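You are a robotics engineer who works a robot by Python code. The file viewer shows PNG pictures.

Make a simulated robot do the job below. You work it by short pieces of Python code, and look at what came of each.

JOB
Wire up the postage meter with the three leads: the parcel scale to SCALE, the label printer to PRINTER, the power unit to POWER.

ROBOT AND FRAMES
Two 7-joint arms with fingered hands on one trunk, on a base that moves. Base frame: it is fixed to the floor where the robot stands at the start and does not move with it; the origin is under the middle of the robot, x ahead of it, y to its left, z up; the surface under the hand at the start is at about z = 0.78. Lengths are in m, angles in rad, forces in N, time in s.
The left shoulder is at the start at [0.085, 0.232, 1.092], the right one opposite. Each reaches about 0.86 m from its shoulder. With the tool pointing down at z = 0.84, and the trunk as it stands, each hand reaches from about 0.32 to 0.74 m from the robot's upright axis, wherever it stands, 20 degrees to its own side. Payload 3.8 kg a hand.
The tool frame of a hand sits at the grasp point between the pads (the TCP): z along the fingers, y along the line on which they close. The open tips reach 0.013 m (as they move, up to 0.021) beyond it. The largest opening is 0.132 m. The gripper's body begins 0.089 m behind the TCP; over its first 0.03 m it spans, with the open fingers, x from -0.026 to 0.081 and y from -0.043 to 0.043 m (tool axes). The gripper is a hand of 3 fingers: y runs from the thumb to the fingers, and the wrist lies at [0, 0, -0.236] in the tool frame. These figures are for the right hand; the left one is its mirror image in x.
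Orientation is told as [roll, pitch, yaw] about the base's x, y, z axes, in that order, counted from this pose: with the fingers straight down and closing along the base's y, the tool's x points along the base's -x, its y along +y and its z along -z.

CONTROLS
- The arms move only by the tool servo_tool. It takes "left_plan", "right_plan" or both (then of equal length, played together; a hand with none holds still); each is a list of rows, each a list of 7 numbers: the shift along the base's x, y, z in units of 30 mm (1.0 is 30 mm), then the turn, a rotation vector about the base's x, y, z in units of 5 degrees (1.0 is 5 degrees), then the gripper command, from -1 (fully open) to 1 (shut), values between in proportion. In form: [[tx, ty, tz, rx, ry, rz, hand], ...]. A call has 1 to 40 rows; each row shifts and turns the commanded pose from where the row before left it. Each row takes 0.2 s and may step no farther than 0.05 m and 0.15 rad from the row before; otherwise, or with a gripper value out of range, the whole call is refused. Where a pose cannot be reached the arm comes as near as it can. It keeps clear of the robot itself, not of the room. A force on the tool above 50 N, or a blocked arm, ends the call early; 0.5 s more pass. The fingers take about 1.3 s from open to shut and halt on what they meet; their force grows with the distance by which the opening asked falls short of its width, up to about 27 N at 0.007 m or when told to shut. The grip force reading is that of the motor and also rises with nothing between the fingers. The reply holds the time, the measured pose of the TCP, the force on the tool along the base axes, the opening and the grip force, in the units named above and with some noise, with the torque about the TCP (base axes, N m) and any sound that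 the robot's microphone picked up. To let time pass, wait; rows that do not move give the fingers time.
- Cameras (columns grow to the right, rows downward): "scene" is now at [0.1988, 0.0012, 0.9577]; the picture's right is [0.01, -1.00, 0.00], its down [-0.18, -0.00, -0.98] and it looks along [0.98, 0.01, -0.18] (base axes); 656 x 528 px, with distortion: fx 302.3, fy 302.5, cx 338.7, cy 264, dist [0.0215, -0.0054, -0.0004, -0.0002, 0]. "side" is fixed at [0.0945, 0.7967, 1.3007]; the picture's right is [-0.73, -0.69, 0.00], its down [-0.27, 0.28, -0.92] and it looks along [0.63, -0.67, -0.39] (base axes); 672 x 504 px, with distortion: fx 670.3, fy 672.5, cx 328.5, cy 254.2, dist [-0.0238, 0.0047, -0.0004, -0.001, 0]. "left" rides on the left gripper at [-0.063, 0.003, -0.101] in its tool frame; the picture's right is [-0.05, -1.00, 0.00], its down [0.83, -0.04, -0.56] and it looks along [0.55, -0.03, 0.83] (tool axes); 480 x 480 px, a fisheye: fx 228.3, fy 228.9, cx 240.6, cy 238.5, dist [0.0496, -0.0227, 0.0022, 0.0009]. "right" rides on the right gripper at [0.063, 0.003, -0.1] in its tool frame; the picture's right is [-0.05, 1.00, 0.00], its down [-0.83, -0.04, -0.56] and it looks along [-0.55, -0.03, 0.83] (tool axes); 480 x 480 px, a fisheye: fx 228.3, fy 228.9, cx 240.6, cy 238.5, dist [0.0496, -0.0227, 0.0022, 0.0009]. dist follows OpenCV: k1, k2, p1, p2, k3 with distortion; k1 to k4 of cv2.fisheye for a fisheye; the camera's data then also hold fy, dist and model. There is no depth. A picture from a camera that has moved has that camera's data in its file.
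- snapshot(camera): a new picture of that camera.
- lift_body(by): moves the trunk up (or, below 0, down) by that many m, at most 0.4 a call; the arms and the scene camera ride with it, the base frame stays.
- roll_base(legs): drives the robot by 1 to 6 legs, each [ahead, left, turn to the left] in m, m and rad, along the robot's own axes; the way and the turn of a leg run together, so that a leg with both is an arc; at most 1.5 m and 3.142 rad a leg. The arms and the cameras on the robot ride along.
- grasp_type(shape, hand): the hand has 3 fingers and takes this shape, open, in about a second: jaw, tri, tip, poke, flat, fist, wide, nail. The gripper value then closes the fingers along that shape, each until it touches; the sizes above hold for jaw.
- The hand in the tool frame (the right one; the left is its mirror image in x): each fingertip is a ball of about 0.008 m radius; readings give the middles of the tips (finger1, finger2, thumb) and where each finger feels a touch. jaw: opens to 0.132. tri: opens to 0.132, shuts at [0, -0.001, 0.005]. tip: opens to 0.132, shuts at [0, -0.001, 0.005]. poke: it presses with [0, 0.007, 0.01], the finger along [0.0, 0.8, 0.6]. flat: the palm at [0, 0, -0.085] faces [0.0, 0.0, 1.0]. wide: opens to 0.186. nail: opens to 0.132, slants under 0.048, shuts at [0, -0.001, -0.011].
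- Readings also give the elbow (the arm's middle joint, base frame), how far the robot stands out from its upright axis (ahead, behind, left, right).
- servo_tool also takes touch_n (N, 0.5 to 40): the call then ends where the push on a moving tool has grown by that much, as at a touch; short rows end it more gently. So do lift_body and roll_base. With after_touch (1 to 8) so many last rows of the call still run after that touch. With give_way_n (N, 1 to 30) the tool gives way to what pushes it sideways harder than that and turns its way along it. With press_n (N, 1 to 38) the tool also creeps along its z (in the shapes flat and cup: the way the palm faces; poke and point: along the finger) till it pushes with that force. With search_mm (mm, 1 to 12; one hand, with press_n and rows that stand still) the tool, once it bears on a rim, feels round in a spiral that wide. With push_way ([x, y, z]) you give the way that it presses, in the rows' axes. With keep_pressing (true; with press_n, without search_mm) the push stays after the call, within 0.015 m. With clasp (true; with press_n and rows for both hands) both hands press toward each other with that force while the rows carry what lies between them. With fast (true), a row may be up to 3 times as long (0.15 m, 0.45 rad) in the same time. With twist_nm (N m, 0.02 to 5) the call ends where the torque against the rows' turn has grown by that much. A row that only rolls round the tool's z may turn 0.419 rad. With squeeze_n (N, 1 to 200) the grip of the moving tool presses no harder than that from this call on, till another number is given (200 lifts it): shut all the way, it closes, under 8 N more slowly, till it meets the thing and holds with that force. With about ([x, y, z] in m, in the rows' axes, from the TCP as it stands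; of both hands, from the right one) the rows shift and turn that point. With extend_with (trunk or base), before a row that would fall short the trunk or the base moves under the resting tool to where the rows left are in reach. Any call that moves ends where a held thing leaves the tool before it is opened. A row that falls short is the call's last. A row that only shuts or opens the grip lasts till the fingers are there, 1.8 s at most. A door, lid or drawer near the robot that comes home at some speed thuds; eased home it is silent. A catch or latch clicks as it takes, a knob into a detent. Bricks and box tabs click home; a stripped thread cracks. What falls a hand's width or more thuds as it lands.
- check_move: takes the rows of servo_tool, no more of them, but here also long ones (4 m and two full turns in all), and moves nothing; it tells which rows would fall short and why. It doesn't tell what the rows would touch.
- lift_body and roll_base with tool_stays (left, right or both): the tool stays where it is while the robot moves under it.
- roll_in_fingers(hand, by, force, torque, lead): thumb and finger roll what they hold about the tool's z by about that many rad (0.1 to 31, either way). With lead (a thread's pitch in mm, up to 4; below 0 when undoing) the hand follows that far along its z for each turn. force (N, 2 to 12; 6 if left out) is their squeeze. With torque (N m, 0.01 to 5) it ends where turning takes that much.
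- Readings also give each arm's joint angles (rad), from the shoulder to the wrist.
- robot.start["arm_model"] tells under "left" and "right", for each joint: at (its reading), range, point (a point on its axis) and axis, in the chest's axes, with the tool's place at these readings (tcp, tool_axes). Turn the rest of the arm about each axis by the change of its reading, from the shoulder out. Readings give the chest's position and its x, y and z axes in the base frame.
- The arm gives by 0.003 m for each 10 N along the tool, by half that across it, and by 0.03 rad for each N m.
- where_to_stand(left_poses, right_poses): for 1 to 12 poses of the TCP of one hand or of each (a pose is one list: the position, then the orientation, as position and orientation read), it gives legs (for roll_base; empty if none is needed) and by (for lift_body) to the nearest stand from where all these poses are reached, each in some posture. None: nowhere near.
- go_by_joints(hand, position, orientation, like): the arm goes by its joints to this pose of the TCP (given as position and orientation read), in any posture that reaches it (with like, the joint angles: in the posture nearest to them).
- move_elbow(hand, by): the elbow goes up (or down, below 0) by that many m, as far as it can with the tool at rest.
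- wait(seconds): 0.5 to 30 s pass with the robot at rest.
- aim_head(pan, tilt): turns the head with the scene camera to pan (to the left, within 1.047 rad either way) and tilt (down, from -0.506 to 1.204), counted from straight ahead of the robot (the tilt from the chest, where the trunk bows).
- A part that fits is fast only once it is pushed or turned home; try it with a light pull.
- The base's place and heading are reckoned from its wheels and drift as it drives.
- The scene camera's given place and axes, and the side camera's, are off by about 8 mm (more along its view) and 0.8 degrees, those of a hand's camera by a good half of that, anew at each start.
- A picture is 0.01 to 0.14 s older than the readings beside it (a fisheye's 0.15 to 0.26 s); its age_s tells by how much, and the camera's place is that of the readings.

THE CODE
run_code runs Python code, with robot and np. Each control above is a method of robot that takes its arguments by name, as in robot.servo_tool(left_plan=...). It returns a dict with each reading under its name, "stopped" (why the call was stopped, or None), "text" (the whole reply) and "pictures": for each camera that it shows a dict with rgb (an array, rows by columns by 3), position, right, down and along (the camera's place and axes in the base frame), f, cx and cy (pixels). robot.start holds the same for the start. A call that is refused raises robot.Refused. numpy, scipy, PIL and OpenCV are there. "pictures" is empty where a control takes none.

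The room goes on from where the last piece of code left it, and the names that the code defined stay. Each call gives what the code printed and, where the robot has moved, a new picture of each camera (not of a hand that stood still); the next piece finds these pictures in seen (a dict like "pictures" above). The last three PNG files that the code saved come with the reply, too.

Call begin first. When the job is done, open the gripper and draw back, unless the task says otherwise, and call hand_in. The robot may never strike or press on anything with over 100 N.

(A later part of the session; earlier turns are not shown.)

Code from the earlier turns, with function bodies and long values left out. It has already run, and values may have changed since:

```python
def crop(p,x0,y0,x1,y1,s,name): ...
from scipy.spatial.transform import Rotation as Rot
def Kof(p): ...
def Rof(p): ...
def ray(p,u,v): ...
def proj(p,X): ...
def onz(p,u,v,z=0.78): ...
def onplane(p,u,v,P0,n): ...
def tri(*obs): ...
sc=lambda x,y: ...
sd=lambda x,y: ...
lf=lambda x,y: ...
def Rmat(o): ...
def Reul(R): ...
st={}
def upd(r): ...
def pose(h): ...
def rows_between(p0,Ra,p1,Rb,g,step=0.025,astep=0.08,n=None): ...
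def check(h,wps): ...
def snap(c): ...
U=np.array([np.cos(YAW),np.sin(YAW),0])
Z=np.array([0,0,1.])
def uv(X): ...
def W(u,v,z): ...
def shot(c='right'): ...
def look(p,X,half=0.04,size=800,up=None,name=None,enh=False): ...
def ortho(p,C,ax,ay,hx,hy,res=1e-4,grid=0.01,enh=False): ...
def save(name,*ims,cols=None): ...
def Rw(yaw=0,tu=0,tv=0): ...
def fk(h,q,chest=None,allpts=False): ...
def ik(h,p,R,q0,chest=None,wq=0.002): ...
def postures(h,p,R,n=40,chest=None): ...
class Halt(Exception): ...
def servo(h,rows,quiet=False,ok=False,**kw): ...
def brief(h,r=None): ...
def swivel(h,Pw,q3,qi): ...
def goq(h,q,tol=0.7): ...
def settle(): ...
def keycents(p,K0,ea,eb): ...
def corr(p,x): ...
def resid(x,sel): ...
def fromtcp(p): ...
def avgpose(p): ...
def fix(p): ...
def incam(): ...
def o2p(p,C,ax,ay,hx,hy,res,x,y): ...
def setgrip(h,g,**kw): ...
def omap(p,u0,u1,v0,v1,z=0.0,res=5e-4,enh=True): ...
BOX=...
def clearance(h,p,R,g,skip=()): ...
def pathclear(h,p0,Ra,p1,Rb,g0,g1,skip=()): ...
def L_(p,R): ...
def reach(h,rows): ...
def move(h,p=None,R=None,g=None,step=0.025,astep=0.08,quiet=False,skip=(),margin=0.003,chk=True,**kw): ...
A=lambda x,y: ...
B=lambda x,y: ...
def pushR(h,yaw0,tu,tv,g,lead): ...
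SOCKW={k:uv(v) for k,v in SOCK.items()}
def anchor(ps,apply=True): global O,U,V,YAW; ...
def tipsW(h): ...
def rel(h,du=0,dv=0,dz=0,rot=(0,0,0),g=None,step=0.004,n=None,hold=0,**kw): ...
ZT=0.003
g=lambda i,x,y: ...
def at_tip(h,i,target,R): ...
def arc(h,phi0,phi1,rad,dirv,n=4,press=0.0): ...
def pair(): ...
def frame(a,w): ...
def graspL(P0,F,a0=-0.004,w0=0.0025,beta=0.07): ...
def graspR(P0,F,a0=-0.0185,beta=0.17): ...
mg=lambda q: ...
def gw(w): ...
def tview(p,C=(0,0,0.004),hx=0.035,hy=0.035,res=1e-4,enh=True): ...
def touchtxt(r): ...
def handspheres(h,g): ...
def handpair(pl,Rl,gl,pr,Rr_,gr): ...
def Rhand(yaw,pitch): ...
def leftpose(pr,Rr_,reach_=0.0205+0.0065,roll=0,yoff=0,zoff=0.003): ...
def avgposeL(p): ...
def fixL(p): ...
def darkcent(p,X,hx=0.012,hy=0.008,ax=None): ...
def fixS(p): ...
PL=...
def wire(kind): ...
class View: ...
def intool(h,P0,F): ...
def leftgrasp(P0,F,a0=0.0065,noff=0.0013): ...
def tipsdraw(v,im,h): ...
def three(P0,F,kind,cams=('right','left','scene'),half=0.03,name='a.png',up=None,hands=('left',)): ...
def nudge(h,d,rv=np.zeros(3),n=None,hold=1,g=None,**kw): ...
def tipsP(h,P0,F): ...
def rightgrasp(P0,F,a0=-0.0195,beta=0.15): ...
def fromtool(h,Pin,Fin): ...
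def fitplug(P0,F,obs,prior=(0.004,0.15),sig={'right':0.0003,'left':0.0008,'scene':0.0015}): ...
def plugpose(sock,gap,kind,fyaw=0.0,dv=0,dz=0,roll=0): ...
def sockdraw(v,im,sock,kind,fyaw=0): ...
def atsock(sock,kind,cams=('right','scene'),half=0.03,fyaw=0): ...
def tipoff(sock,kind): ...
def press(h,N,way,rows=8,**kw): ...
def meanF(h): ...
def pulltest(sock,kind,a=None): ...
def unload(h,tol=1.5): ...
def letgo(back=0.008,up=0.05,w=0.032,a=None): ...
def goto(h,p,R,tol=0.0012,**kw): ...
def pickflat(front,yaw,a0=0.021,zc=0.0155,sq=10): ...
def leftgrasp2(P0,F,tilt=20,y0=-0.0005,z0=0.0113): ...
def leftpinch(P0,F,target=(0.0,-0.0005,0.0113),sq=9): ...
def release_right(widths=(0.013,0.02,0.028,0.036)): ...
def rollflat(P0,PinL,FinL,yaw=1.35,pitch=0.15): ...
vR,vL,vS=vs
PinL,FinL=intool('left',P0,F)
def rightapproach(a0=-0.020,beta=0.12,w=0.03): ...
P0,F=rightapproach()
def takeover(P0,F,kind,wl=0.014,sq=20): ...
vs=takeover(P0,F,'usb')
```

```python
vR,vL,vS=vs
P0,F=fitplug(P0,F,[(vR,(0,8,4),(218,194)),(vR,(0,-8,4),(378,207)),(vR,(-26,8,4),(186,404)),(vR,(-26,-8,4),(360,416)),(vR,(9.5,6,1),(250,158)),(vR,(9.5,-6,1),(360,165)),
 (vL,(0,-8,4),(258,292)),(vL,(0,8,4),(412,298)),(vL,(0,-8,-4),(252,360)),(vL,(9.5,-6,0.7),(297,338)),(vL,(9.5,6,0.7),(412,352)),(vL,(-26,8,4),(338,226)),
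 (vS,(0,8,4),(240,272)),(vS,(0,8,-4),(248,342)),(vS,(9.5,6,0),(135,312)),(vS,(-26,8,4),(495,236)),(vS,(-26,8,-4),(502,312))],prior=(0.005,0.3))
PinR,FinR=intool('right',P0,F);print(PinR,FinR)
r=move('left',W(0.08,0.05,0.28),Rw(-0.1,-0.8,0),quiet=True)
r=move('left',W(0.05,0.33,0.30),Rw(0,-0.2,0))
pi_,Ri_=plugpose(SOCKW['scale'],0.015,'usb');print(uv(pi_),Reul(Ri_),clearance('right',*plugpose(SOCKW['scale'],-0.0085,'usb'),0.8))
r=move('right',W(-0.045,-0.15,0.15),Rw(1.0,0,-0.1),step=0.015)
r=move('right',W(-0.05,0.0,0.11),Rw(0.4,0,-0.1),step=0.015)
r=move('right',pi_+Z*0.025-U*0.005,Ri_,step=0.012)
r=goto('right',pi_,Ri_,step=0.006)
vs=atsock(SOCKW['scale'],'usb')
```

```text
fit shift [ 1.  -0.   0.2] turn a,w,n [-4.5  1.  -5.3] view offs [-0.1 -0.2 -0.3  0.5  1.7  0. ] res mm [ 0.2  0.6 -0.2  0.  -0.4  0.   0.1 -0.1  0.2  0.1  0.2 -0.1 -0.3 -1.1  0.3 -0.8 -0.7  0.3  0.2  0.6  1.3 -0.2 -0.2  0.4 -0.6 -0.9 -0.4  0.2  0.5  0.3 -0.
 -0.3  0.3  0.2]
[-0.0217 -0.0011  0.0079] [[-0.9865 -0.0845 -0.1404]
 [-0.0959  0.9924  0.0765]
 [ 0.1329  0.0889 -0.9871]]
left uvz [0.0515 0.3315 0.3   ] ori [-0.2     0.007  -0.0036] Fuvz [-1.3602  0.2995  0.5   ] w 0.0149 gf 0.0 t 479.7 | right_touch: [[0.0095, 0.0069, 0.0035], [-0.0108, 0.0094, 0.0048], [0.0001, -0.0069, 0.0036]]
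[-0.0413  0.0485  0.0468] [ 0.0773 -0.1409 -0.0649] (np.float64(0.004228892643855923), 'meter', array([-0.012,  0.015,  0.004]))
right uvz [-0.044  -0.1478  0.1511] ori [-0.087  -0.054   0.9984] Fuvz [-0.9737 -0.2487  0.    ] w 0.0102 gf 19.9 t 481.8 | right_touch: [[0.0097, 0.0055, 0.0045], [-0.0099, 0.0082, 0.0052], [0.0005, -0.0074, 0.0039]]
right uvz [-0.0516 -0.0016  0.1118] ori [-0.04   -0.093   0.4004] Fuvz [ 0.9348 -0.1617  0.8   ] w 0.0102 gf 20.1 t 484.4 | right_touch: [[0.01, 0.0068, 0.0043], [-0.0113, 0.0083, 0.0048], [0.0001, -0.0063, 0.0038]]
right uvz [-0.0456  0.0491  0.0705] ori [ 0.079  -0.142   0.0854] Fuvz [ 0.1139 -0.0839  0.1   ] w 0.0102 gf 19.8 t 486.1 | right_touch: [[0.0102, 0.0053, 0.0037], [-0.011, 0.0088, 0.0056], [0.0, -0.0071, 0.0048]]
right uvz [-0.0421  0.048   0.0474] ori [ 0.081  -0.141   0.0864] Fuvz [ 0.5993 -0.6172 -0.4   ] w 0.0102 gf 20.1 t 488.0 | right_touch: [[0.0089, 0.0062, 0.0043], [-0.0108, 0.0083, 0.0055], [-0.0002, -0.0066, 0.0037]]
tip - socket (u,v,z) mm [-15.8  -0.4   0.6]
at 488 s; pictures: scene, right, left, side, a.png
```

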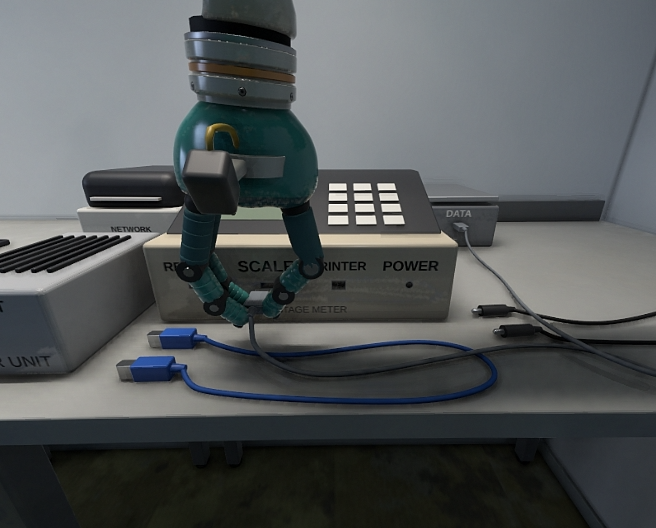

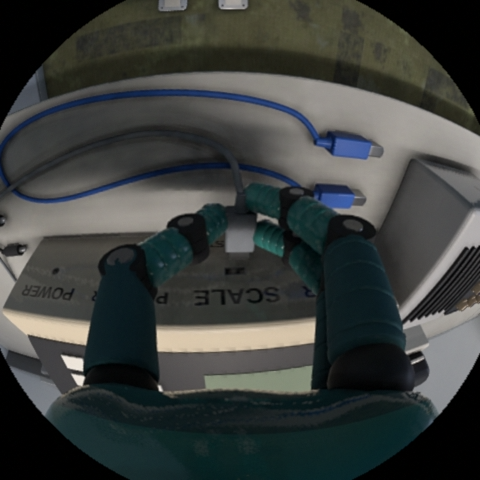

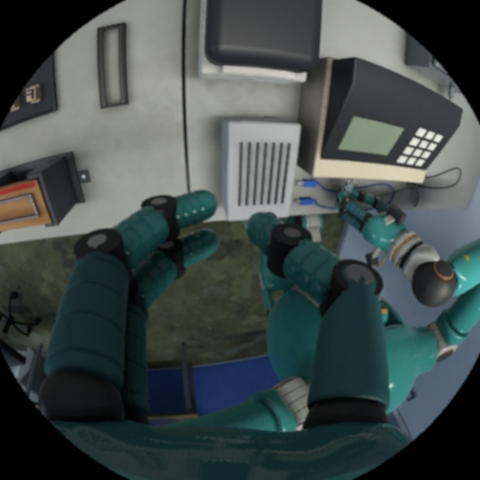

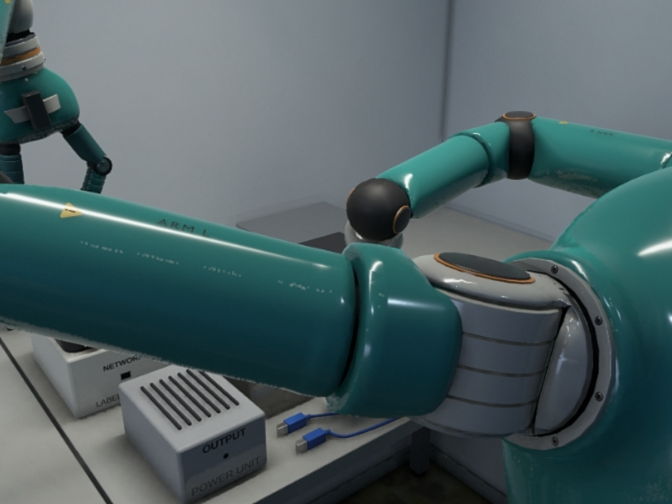

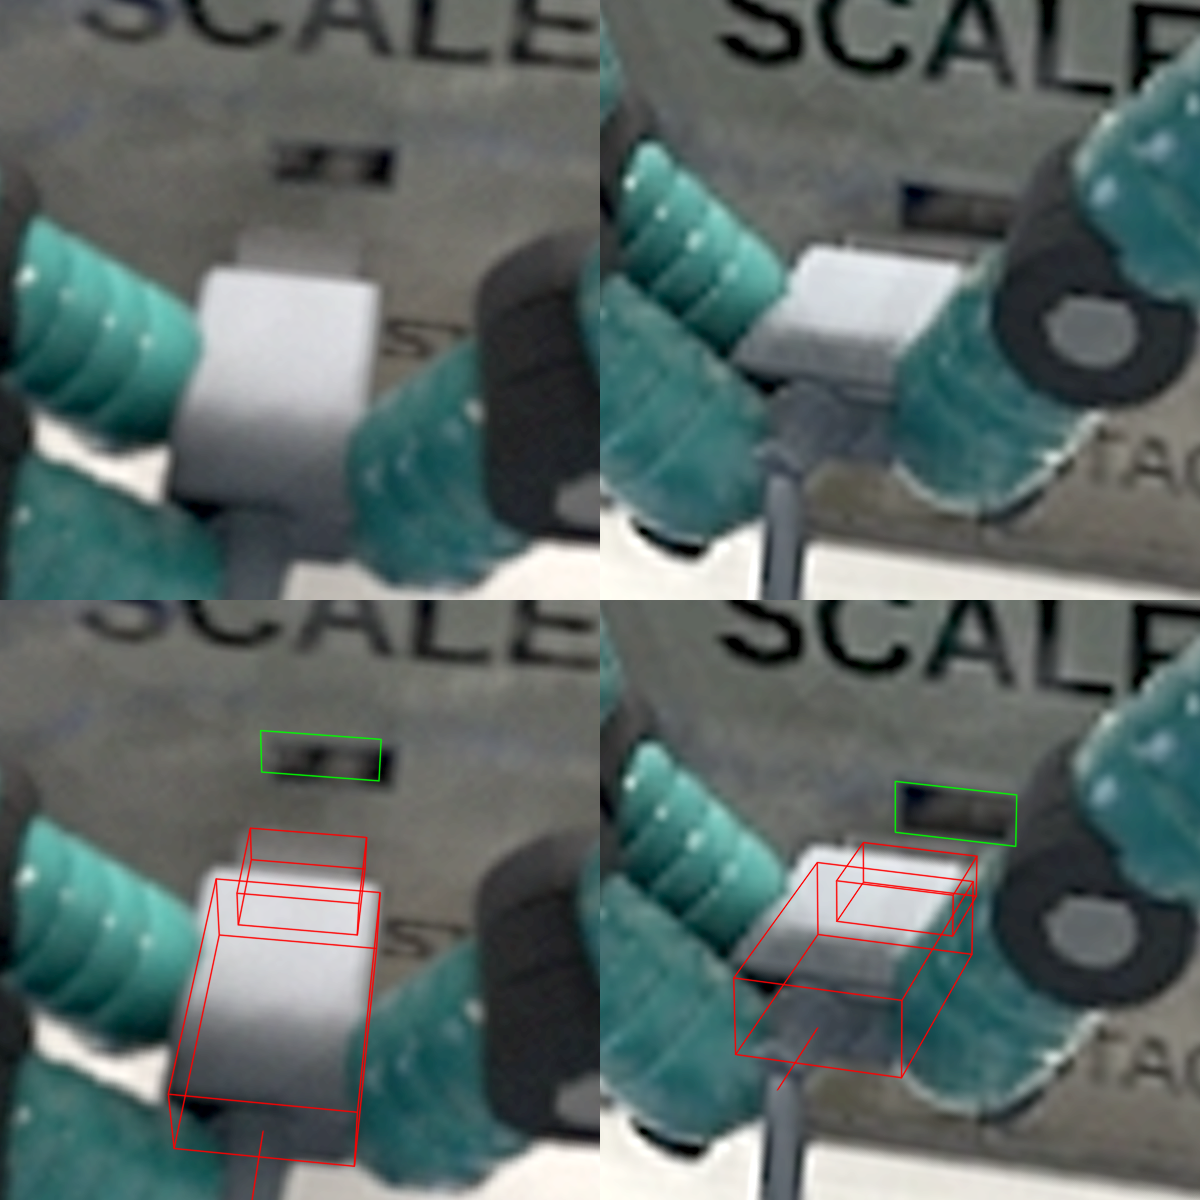

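```python
r=rel('right',du=0.0105,dv=-0.0016,dz=-0.002,step=0.003,hold=2,quiet=True)
vs=atsock(SOCKW['scale'],'usb',half=0.02)
```

```text
tip - socket (u,v,z) mm [-5.8 -2.2 -2.5]
at 489 s; pictures: scene, right, side, a.png
```

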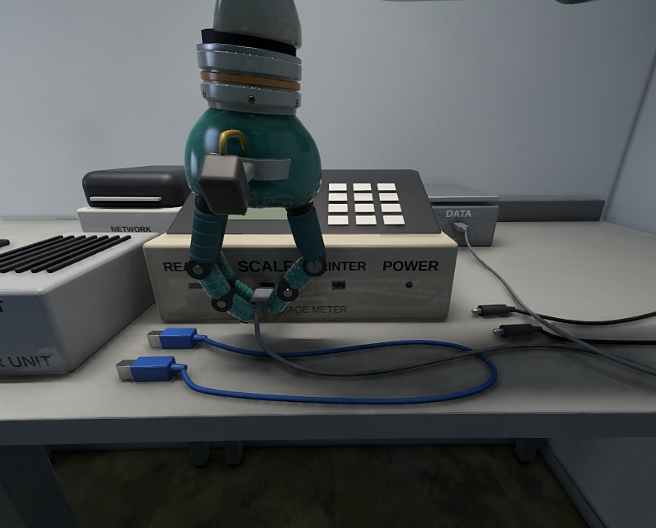

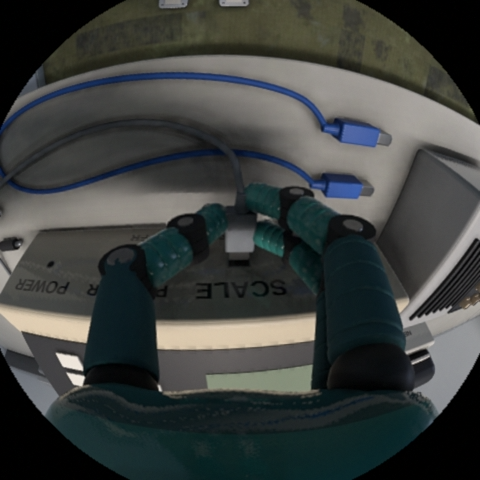

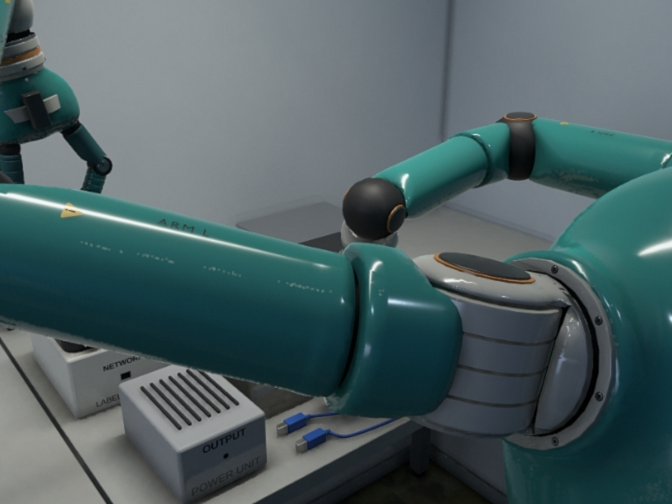

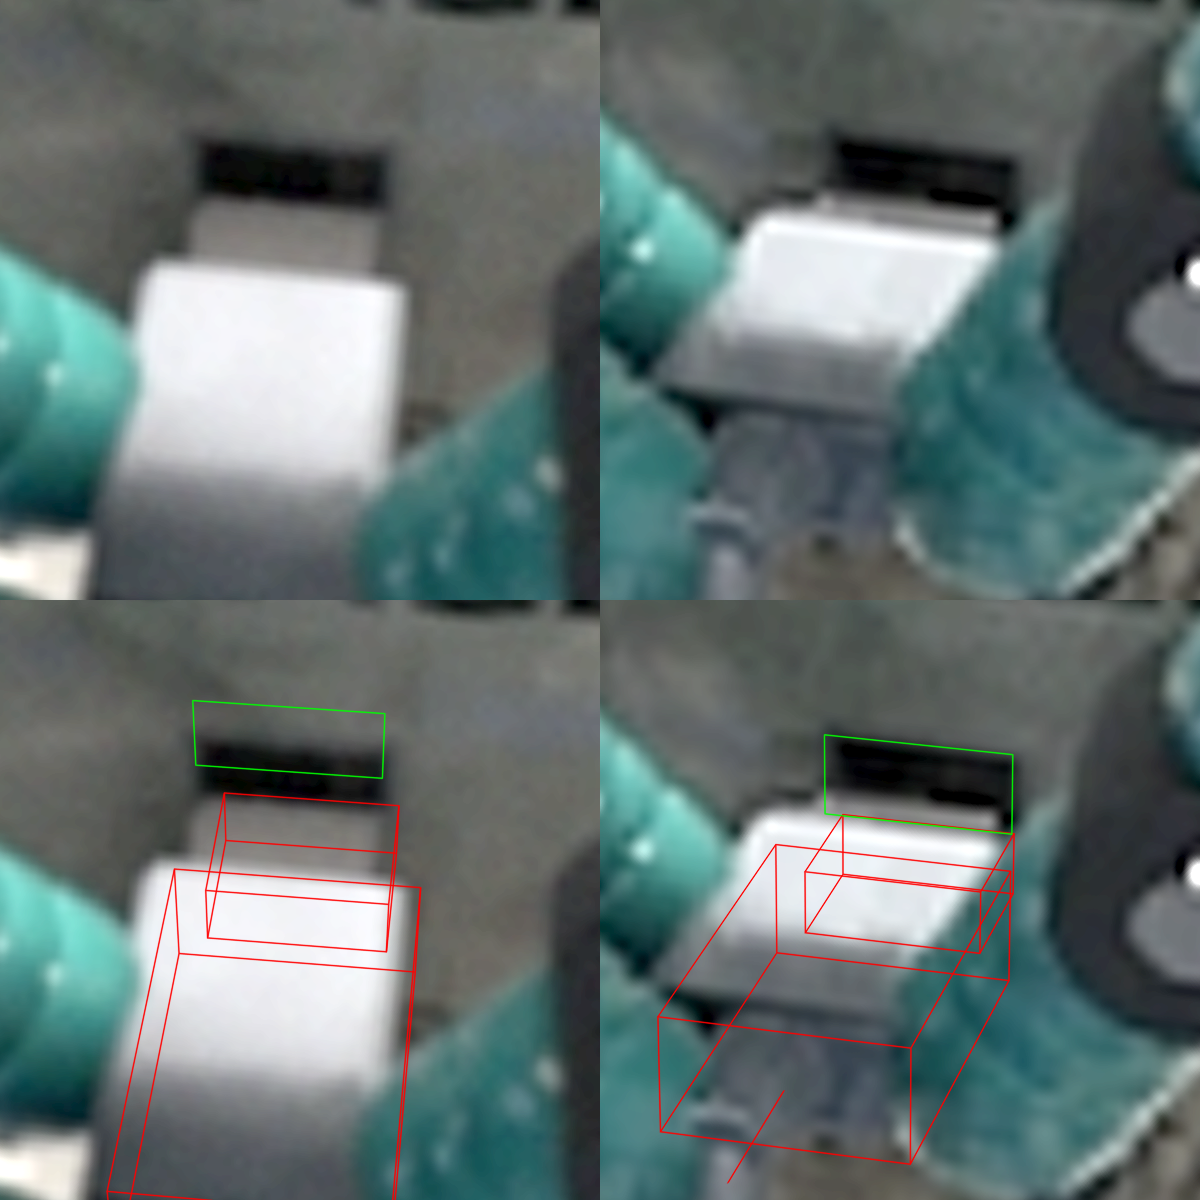

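```python
r=rel('right',du=0.010,step=0.001,touch_n=3,ok=True,quiet=True);print(tipoff(SOCKW['scale'],'usb'))
r=press('right',12,U,rows=5,search_mm=3)
print(tipoff(SOCKW['scale'],'usb'))
vs=atsock(SOCKW['scale'],'usb',half=0.025)
```

```text
right uvz [-0.0263  0.046   0.0447] ori [ 0.08   -0.142   0.0854] Fuvz [-0.4044 -0.6682  0.7   ] w 0.0103 gf 19.7 t 491.4 STOPPED: stopped in row 8 (right hand): the force on the tool changed by as much as was asked; the commanded pose now lies on the row's line, as far along as the tool got | right_touch: [[0.0102, 0.006, 0.0037], [-0.0103, 0.0082, 0.0045], [0.0008, -0.0072, 0.0038]] | stopped in row 8 (right hand): the force on the tool changed by as much as was asked; the commanded pose now lies on the row's line, as far along as the tool got
[-0.  -2.5 -2. ]
right uvz [-0.0187  0.045   0.0448] ori [ 0.08   -0.122   0.1184] Fuvz [-3.095  -0.2668  0.4   ] w 0.0112 gf 20.2 t 498.6 STOPPED: stopped in row 5 (right hand): it sank and bears again, or is held from two sides; the commanded pose is now the measured one | left_mean force: [0.06, 0.02, 0.06] | right_mean force: [-5.75, 1.13, 1.03] | right_touch: [[0.0099, 0.007, 0.0039], [-0.0109, 0.0093, 0.0048], [-0.0009, -0.007, 0.0034]] | the right tool went since the first touch: [0.0062, -0.0019, 0.0004] | heard: snap | stopped in row 5 (right hand): it sank and bears again, or is held from two sides; the commanded pose is now the measured one
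[ 7.4 -2.4 -2.6]
tip - socket (u,v,z) mm [ 7.4 -2.4 -2.6]
at 499 s; pictures: scene, right, side, a.png
```

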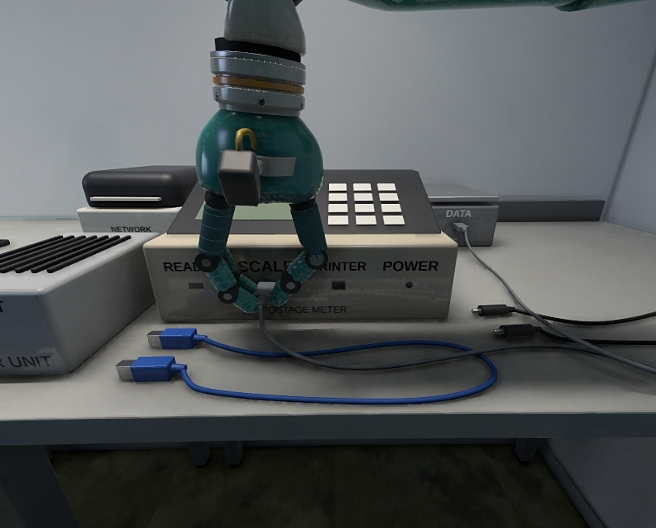

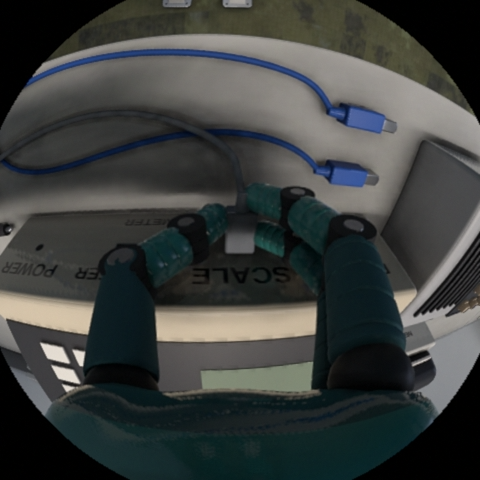

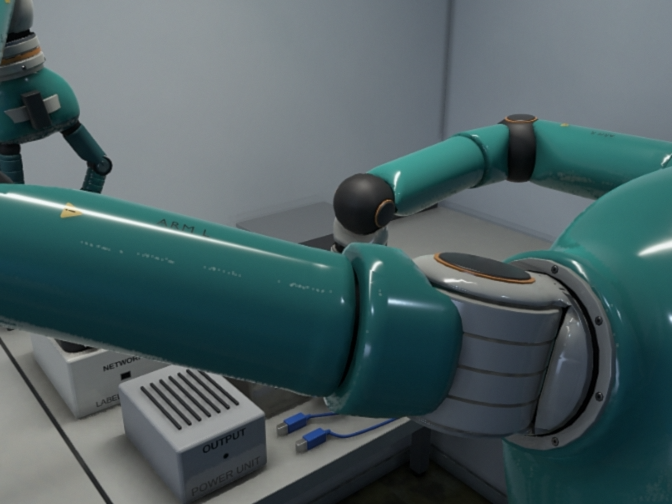

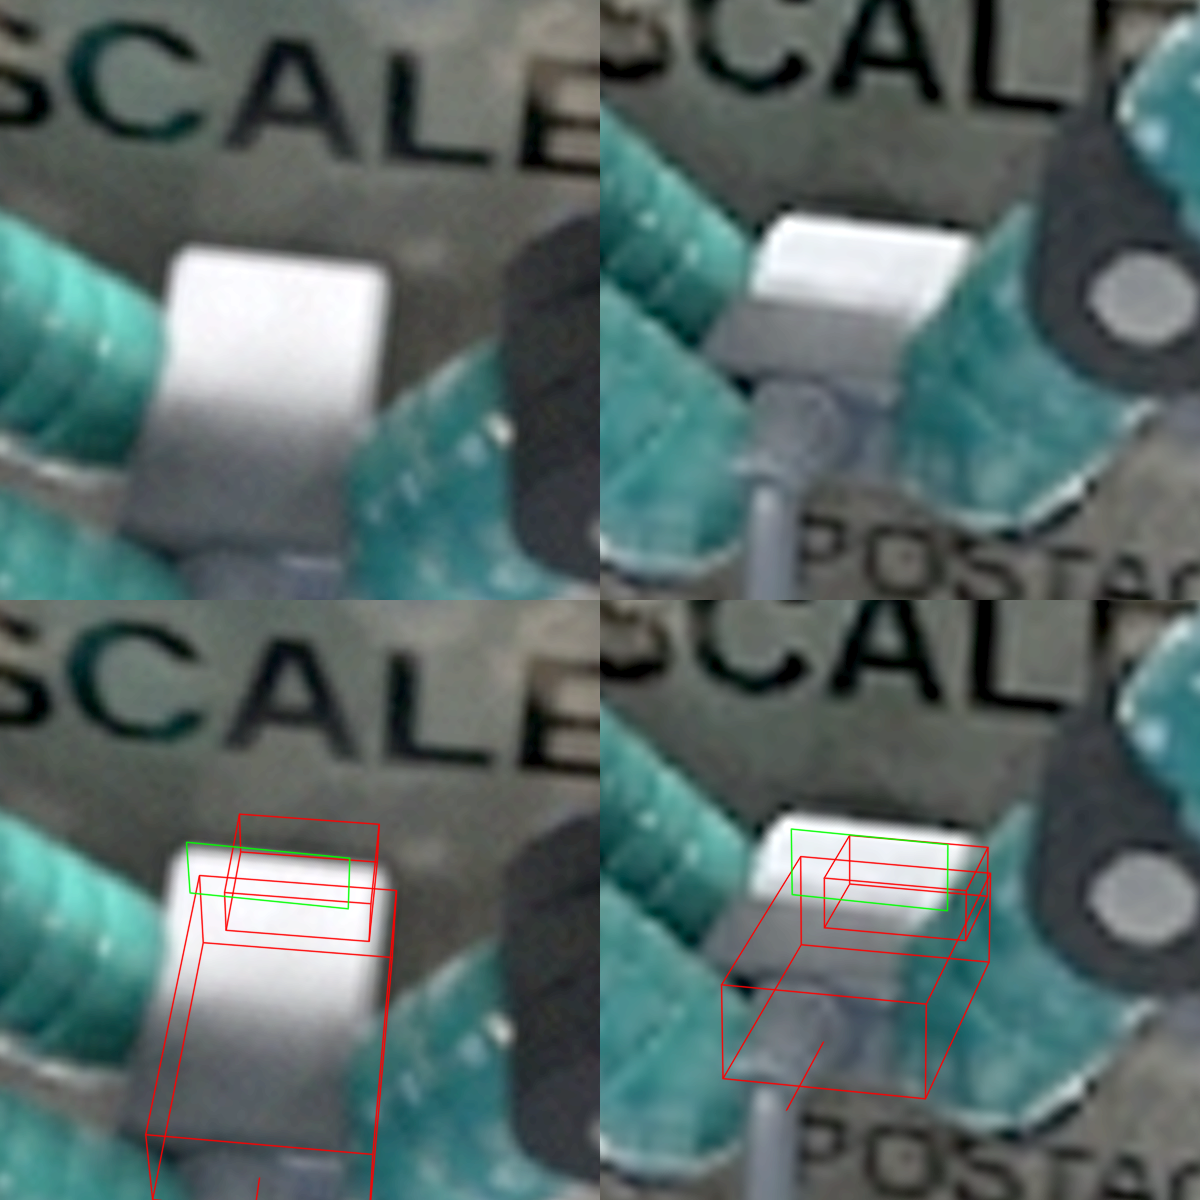

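```python
import inspect
print(PL, BOX)
print(pulltest(SOCKW['scale'],'usb'))
```

```text
{'usb': {'bw': 0.016, 'bn': 0.008, 'bl': 0.026, 'tw': 0.012, 'tn': 0.0045, 'tl': 0.0095, 'rl': 0.012}, 'rj': {'bw': 0.016, 'bn': 0.012, 'bl': 0.026, 'tw': 0.0117, 'tn': 0.008, 'tl': 0.0125, 'rl': 0.012}, 'dc': {'bw': 0.01, 'bn': 0.01, 'bl': 0.026, 'tw': 0.0055, 'tn': 0.0055, 'tl': 0.0095, 'rl': 0.012}} {'meter': [0.006, 0.196, -0.136, 0.167, 0.081], 'scale': [0.258, 0.46, -0.31, -0.08, 0.092], 'pu': [-0.072, 0.087, 0.19, 0.299, 0.078], 'printer': [0.15, 0.34, 0.2, 0.342, 0.138], 'rail': [0.46, 0.6, -0.7, 0.36, 0.05], 'wall': [0.48, 0.9, -2, 2, 2], 'rwall': [-2, 2, -1.2, -0.66, 2], 'table': [-0.113, 0.6, -0.65, 2, 0.003], 'carousel': [-0.09, 0.2, 0.5, 0.9, 0.28], 'tray': [0.1, 0.3, 0.43, 0.5, 0.02], 'mtop0': [0.035, 0.196, -0.131, 0.162, 0.09280000000000001], 'mtop1': [0.053000000000000005, 0.196, -0.131, 0.162, 0.10160000000000001], 'mtop2': [0.07100000000000001, 0.196, -0.131, 0.162, 0.1104], 'mtop3': [0.089, 0.196, -0.131, 0.162, 0.1192], 'mtop4': [0.107, 0.196, -0.131, 0.162, 0.128], 'mtop5': [0.125, 0.196, -0.131, 0.162, 0.1368], 'mtop6': [0.143, 0.196, -0.131, 0.162, 0.1456]}
rest [-3.7 -1.1 -0.2] [ 7.4 -2.4 -2.6]
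pull [-4.  -1.1  3.1] [ 7.4 -2.4 -2.7]
pull [-1.5  0.1  1.8] [ 7.3 -2.5 -2.9]
pull [-0.3  0.8  2.4] [ 7.2 -2.6 -2.9]
pull [ 2.5 -0.1  1.8] [ 6.2 -0.6 -4.3]
right uvz [-0.0189  0.0462  0.0435] ori [ 0.078  -0.119   0.1204] Fuvz [-10.3635  -0.357    3.    ] w 0.0112 gf 19.9 t 506.0 | left_mean force: [0.11, 0.12, -0.07] | right_mean force: [-7.52, 0.34, 3.17] | right_touch: [[0.0101, 0.0072, 0.0045], [-0.0123, 0.0084, 0.0056], [-0.0007, -0.0069, 0.0037]]
pressed [ 7.2 -1.2 -4. ]
after [-9.8 -0.8  2.8] [ 7.2 -1.1 -4. ]
None
at 507 s; pictures: scene, side
```

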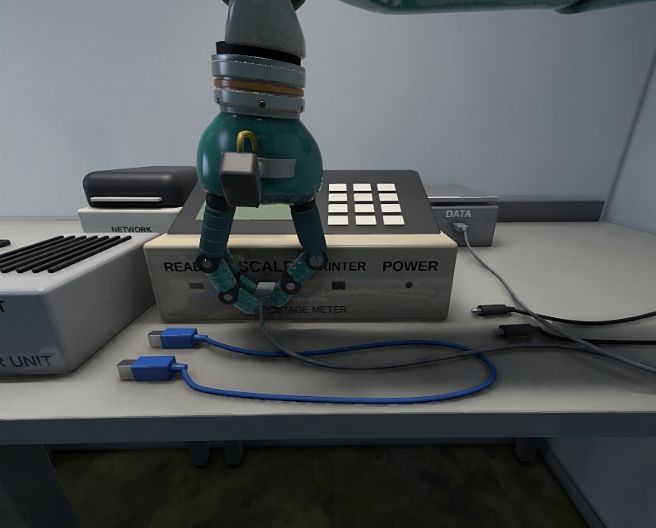

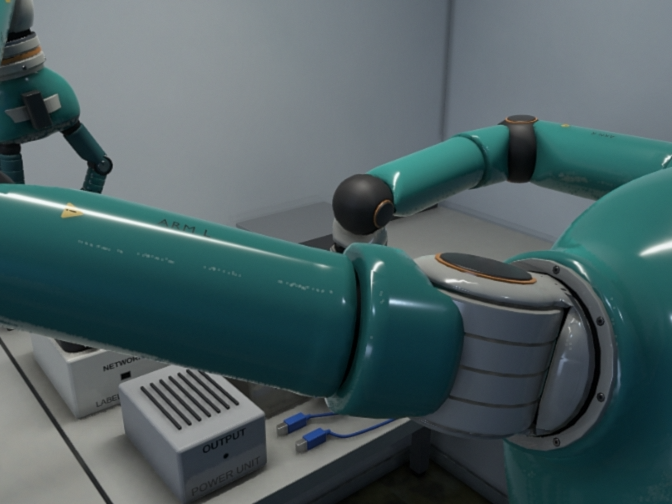

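```python
r=letgo()
ps=fixS(snap('scene'));pr=fix(shot())
C=W(*SOCKW['scale'])-U*0.01
save('a.png',View(pr,C,half=0.04,up=Z).im,View(ps,C,half=0.04,up=Z).im)
```

```text
unloaded [-3.4  0.3 -1.3]
right uvz [-0.027   0.0474  0.097 ] ori [ 0.081  -0.122   0.1134] Fuvz [-0.2577  0.3655  0.    ] w 0.0331 gf 0.0 t 516.3
at 516 s; pictures: scene, right, side, a.png
```

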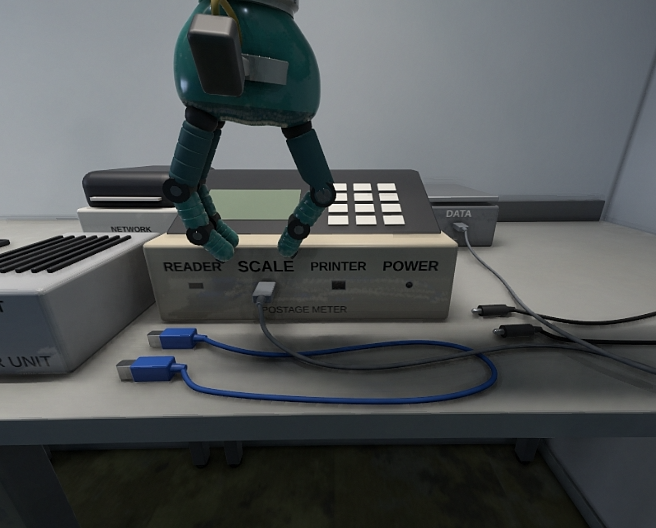

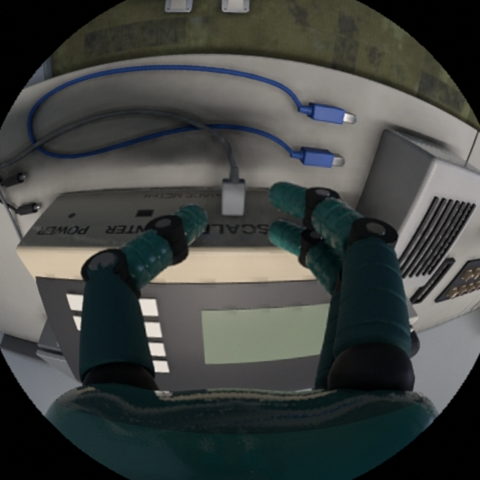

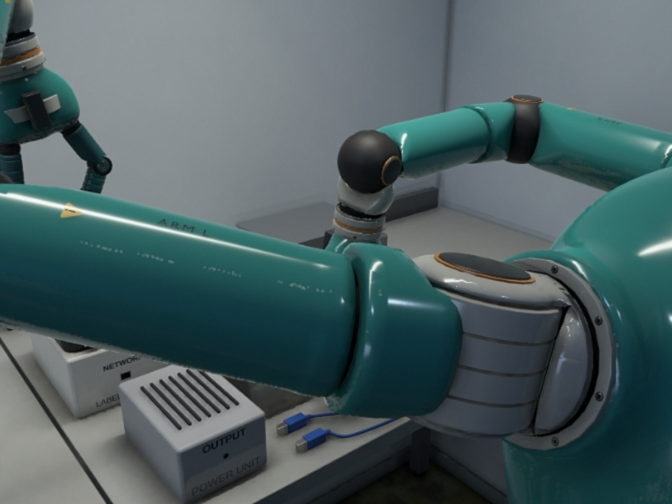

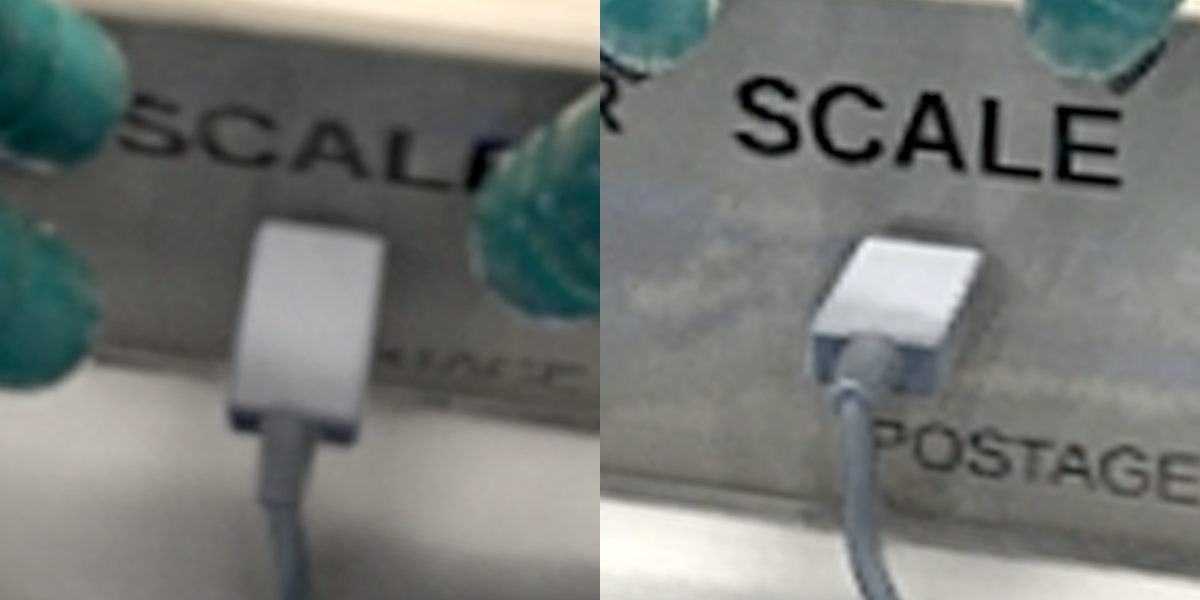

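```python
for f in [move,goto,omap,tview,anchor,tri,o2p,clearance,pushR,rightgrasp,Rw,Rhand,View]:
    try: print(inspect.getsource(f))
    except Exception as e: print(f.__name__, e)
r=move('right',W(-0.04,0.06,0.15),Rw(0.6))
pA=fix(shot())
pL=fixL(shot('left'))
from PIL import Image
save('a.png',omap(pA,-0.13,0.32,-0.1,0.40,ZT+0.016,0.0005))
save('b.png',pL['rgb'])
```

```text
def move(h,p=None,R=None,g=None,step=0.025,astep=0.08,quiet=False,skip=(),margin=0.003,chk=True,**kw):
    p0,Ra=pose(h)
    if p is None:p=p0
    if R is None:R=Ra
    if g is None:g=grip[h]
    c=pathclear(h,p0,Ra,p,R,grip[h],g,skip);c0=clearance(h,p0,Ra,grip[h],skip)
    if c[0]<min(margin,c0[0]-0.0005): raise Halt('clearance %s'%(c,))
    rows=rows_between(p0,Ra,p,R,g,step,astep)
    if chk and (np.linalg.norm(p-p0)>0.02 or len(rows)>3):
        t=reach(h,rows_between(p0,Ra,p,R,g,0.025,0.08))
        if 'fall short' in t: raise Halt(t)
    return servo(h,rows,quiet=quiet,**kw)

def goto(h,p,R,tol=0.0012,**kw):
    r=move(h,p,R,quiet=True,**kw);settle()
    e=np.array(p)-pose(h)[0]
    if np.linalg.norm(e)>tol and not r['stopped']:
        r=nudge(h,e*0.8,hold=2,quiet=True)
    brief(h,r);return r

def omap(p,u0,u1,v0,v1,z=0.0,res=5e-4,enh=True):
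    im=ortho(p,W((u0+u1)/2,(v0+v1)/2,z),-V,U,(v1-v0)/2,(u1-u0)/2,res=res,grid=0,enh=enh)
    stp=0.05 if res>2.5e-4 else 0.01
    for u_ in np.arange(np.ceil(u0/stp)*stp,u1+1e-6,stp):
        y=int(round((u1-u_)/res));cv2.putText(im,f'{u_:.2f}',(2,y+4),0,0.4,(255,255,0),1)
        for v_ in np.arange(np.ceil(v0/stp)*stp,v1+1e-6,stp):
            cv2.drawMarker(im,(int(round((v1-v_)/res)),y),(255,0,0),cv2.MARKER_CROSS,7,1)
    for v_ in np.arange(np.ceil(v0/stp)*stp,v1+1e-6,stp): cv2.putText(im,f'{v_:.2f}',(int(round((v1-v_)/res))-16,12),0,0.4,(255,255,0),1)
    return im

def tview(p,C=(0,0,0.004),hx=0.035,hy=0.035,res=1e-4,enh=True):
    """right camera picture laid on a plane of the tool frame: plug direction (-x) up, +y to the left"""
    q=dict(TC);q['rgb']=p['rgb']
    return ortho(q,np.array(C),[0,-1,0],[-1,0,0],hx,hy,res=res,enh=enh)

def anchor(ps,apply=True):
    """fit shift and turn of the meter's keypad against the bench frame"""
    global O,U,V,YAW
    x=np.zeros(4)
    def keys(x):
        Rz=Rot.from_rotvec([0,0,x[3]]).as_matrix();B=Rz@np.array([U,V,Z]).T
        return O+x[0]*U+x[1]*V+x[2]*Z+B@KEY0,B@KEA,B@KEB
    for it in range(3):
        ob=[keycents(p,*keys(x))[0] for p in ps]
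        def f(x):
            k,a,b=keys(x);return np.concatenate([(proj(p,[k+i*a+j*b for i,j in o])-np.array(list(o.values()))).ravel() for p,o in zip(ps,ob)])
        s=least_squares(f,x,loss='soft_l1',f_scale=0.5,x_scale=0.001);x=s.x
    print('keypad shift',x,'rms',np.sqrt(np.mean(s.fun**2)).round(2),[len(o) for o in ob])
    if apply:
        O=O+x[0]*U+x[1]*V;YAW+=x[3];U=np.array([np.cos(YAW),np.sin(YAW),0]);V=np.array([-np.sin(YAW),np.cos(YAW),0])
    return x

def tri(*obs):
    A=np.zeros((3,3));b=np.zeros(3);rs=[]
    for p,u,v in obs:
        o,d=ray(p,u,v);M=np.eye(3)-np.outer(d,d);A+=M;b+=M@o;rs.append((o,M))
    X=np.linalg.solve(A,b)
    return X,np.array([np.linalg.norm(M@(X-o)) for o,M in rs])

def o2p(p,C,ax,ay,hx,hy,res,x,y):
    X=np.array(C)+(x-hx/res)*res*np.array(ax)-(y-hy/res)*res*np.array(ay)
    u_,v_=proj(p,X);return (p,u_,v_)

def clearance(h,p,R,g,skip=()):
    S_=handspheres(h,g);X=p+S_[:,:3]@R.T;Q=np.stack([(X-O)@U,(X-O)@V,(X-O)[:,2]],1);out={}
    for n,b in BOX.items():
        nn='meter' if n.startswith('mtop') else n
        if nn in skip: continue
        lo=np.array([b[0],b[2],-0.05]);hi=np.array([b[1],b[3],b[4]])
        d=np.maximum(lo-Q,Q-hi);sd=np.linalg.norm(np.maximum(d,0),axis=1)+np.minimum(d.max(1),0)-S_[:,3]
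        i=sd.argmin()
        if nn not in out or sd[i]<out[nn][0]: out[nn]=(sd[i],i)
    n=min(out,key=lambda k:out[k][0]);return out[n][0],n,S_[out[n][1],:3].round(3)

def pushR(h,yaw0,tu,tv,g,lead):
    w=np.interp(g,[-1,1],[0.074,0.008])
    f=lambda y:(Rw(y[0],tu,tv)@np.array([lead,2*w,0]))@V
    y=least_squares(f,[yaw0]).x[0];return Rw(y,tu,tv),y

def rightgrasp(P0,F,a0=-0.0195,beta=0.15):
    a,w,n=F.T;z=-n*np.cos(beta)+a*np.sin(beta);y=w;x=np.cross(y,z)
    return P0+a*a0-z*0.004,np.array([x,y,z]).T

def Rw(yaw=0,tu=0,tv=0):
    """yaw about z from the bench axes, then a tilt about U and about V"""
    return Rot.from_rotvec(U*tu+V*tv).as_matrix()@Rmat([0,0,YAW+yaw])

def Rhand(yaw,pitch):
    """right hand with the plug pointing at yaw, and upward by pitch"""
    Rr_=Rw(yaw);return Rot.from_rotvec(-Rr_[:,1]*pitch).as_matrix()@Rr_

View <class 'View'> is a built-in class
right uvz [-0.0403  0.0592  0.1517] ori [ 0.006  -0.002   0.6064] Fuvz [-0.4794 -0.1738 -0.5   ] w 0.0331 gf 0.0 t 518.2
at 518 s; pictures: scene, right, side, a.png, b.png
```

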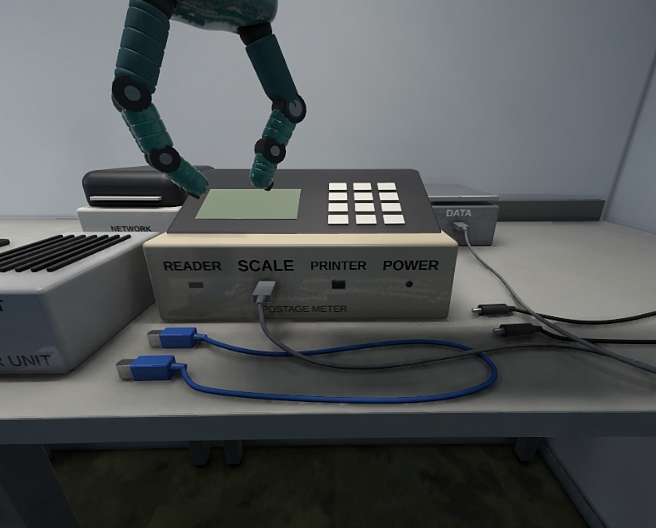

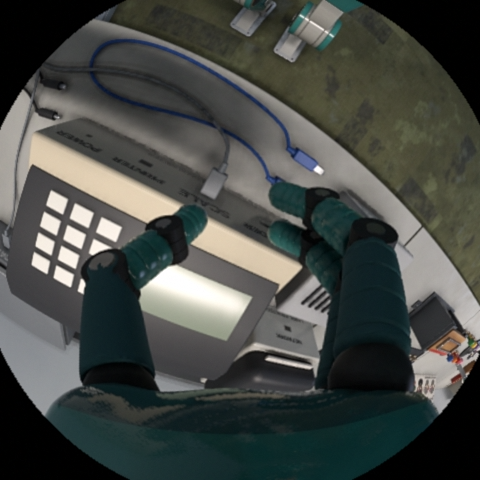

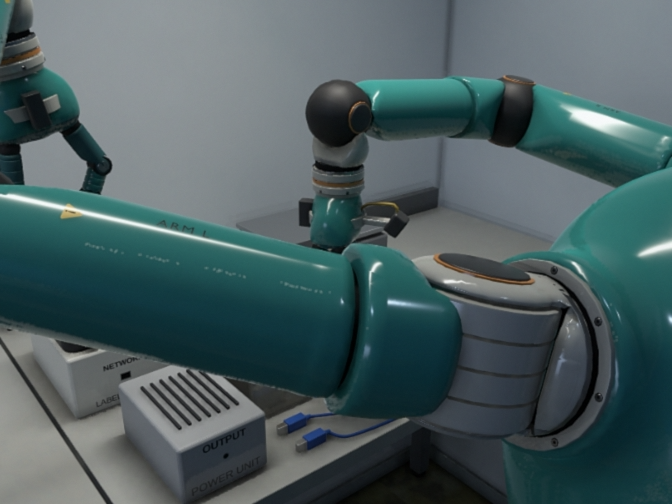

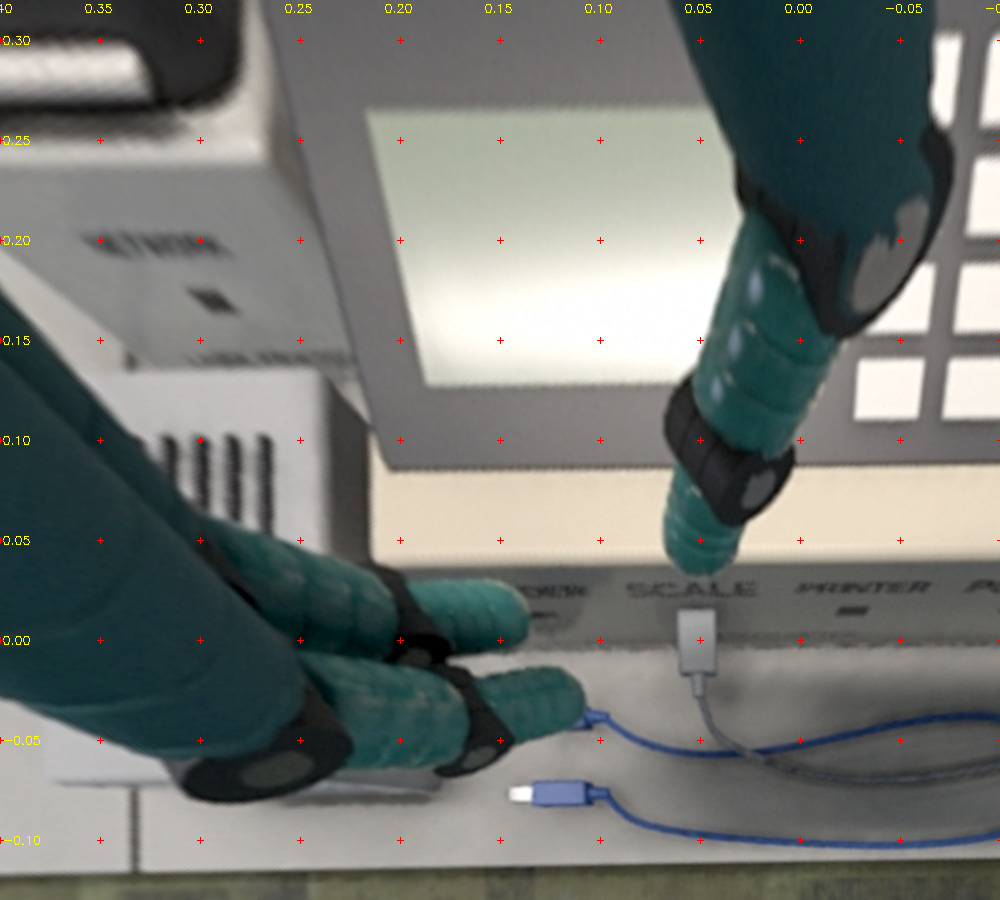

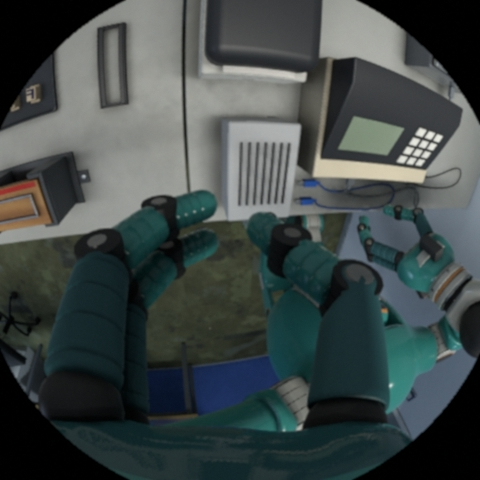

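```python
setgrip('right',gw(0.026))
for tv in (0,-0.1,-0.2,-0.3,-0.4):
    for w in (0.02,0.026):
        print(tv,w,clearance('right',W(-0.036,0.115,ZT+0.0155),Rw(np.pi/2,0,tv),gw(w),skip=('table',)))
print(reach('right',rows_between(*pose('right'),W(-0.05,0.10,0.10),Rw(np.pi/2,0,-0.2),gw(0.026),0.025,0.08)))
r=move('right',W(-0.05,0.09,0.10),Rw(np.pi/2,0,-0.2))
pA=fix(shot())
save('a.png',omap(pA,-0.11,0.02,0.04,0.20,ZT+0.016,0.00016))
print(st['right_elbow'] if 'right_elbow' in st else st.keys())
```

```text
0 0.02 (np.float64(-0.015366666666666603), 'meter', array([ 0.   , -0.044, -0.045]))
0 0.026 (np.float64(-0.016016666666666644), 'meter', array([ 0.   , -0.045, -0.046]))
-0.1 0.02 (np.float64(-0.010612581017069063), 'meter', array([ 0.   , -0.044, -0.045]))
-0.1 0.026 (np.float64(-0.011229383699505723), 'meter', array([ 0.   , -0.045, -0.046]))
-0.2 0.02 (np.float64(-0.0054626995521272256), 'meter', array([ 0.   , -0.044, -0.045]))
-0.2 0.026 (np.float64(-0.006040142028485507), 'meter', array([ 0.   , -0.045, -0.046]))
-0.3 0.02 (np.float64(3.1521814885549296e-05), 'meter', array([ 0.   , -0.044, -0.045]))
-0.3 0.026 (np.float64(-0.0005007908410477723), 'meter', array([ 0.   , -0.045, -0.046]))
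-0.4 0.02 (np.float64(0.005815186640218085), 'meter', array([ 0.   , -0.044, -0.045]))
-0.4 0.026 (np.float64(0.0053333224968088715), 'meter', array([ 0.   , -0.045, -0.046]))
every row is in reach
right fingertips at the last pose, as now bent (base frame): [[0.566, 0.3, 0.868], [0.569, 0.323, 0.868], [0.609, 0.305, 0.878]]
right uvz [-0.0506  0.0878  0.0973] ori [-0.202   0.005   1.5714] Fuvz [-0.2067 -0.6382 -0.6   ] w 0.0244 gf 0.1 t 522.1
[0.5508, 0.0082, 1.1156]
at 522 s; pictures: scene, right, side, a.png
```

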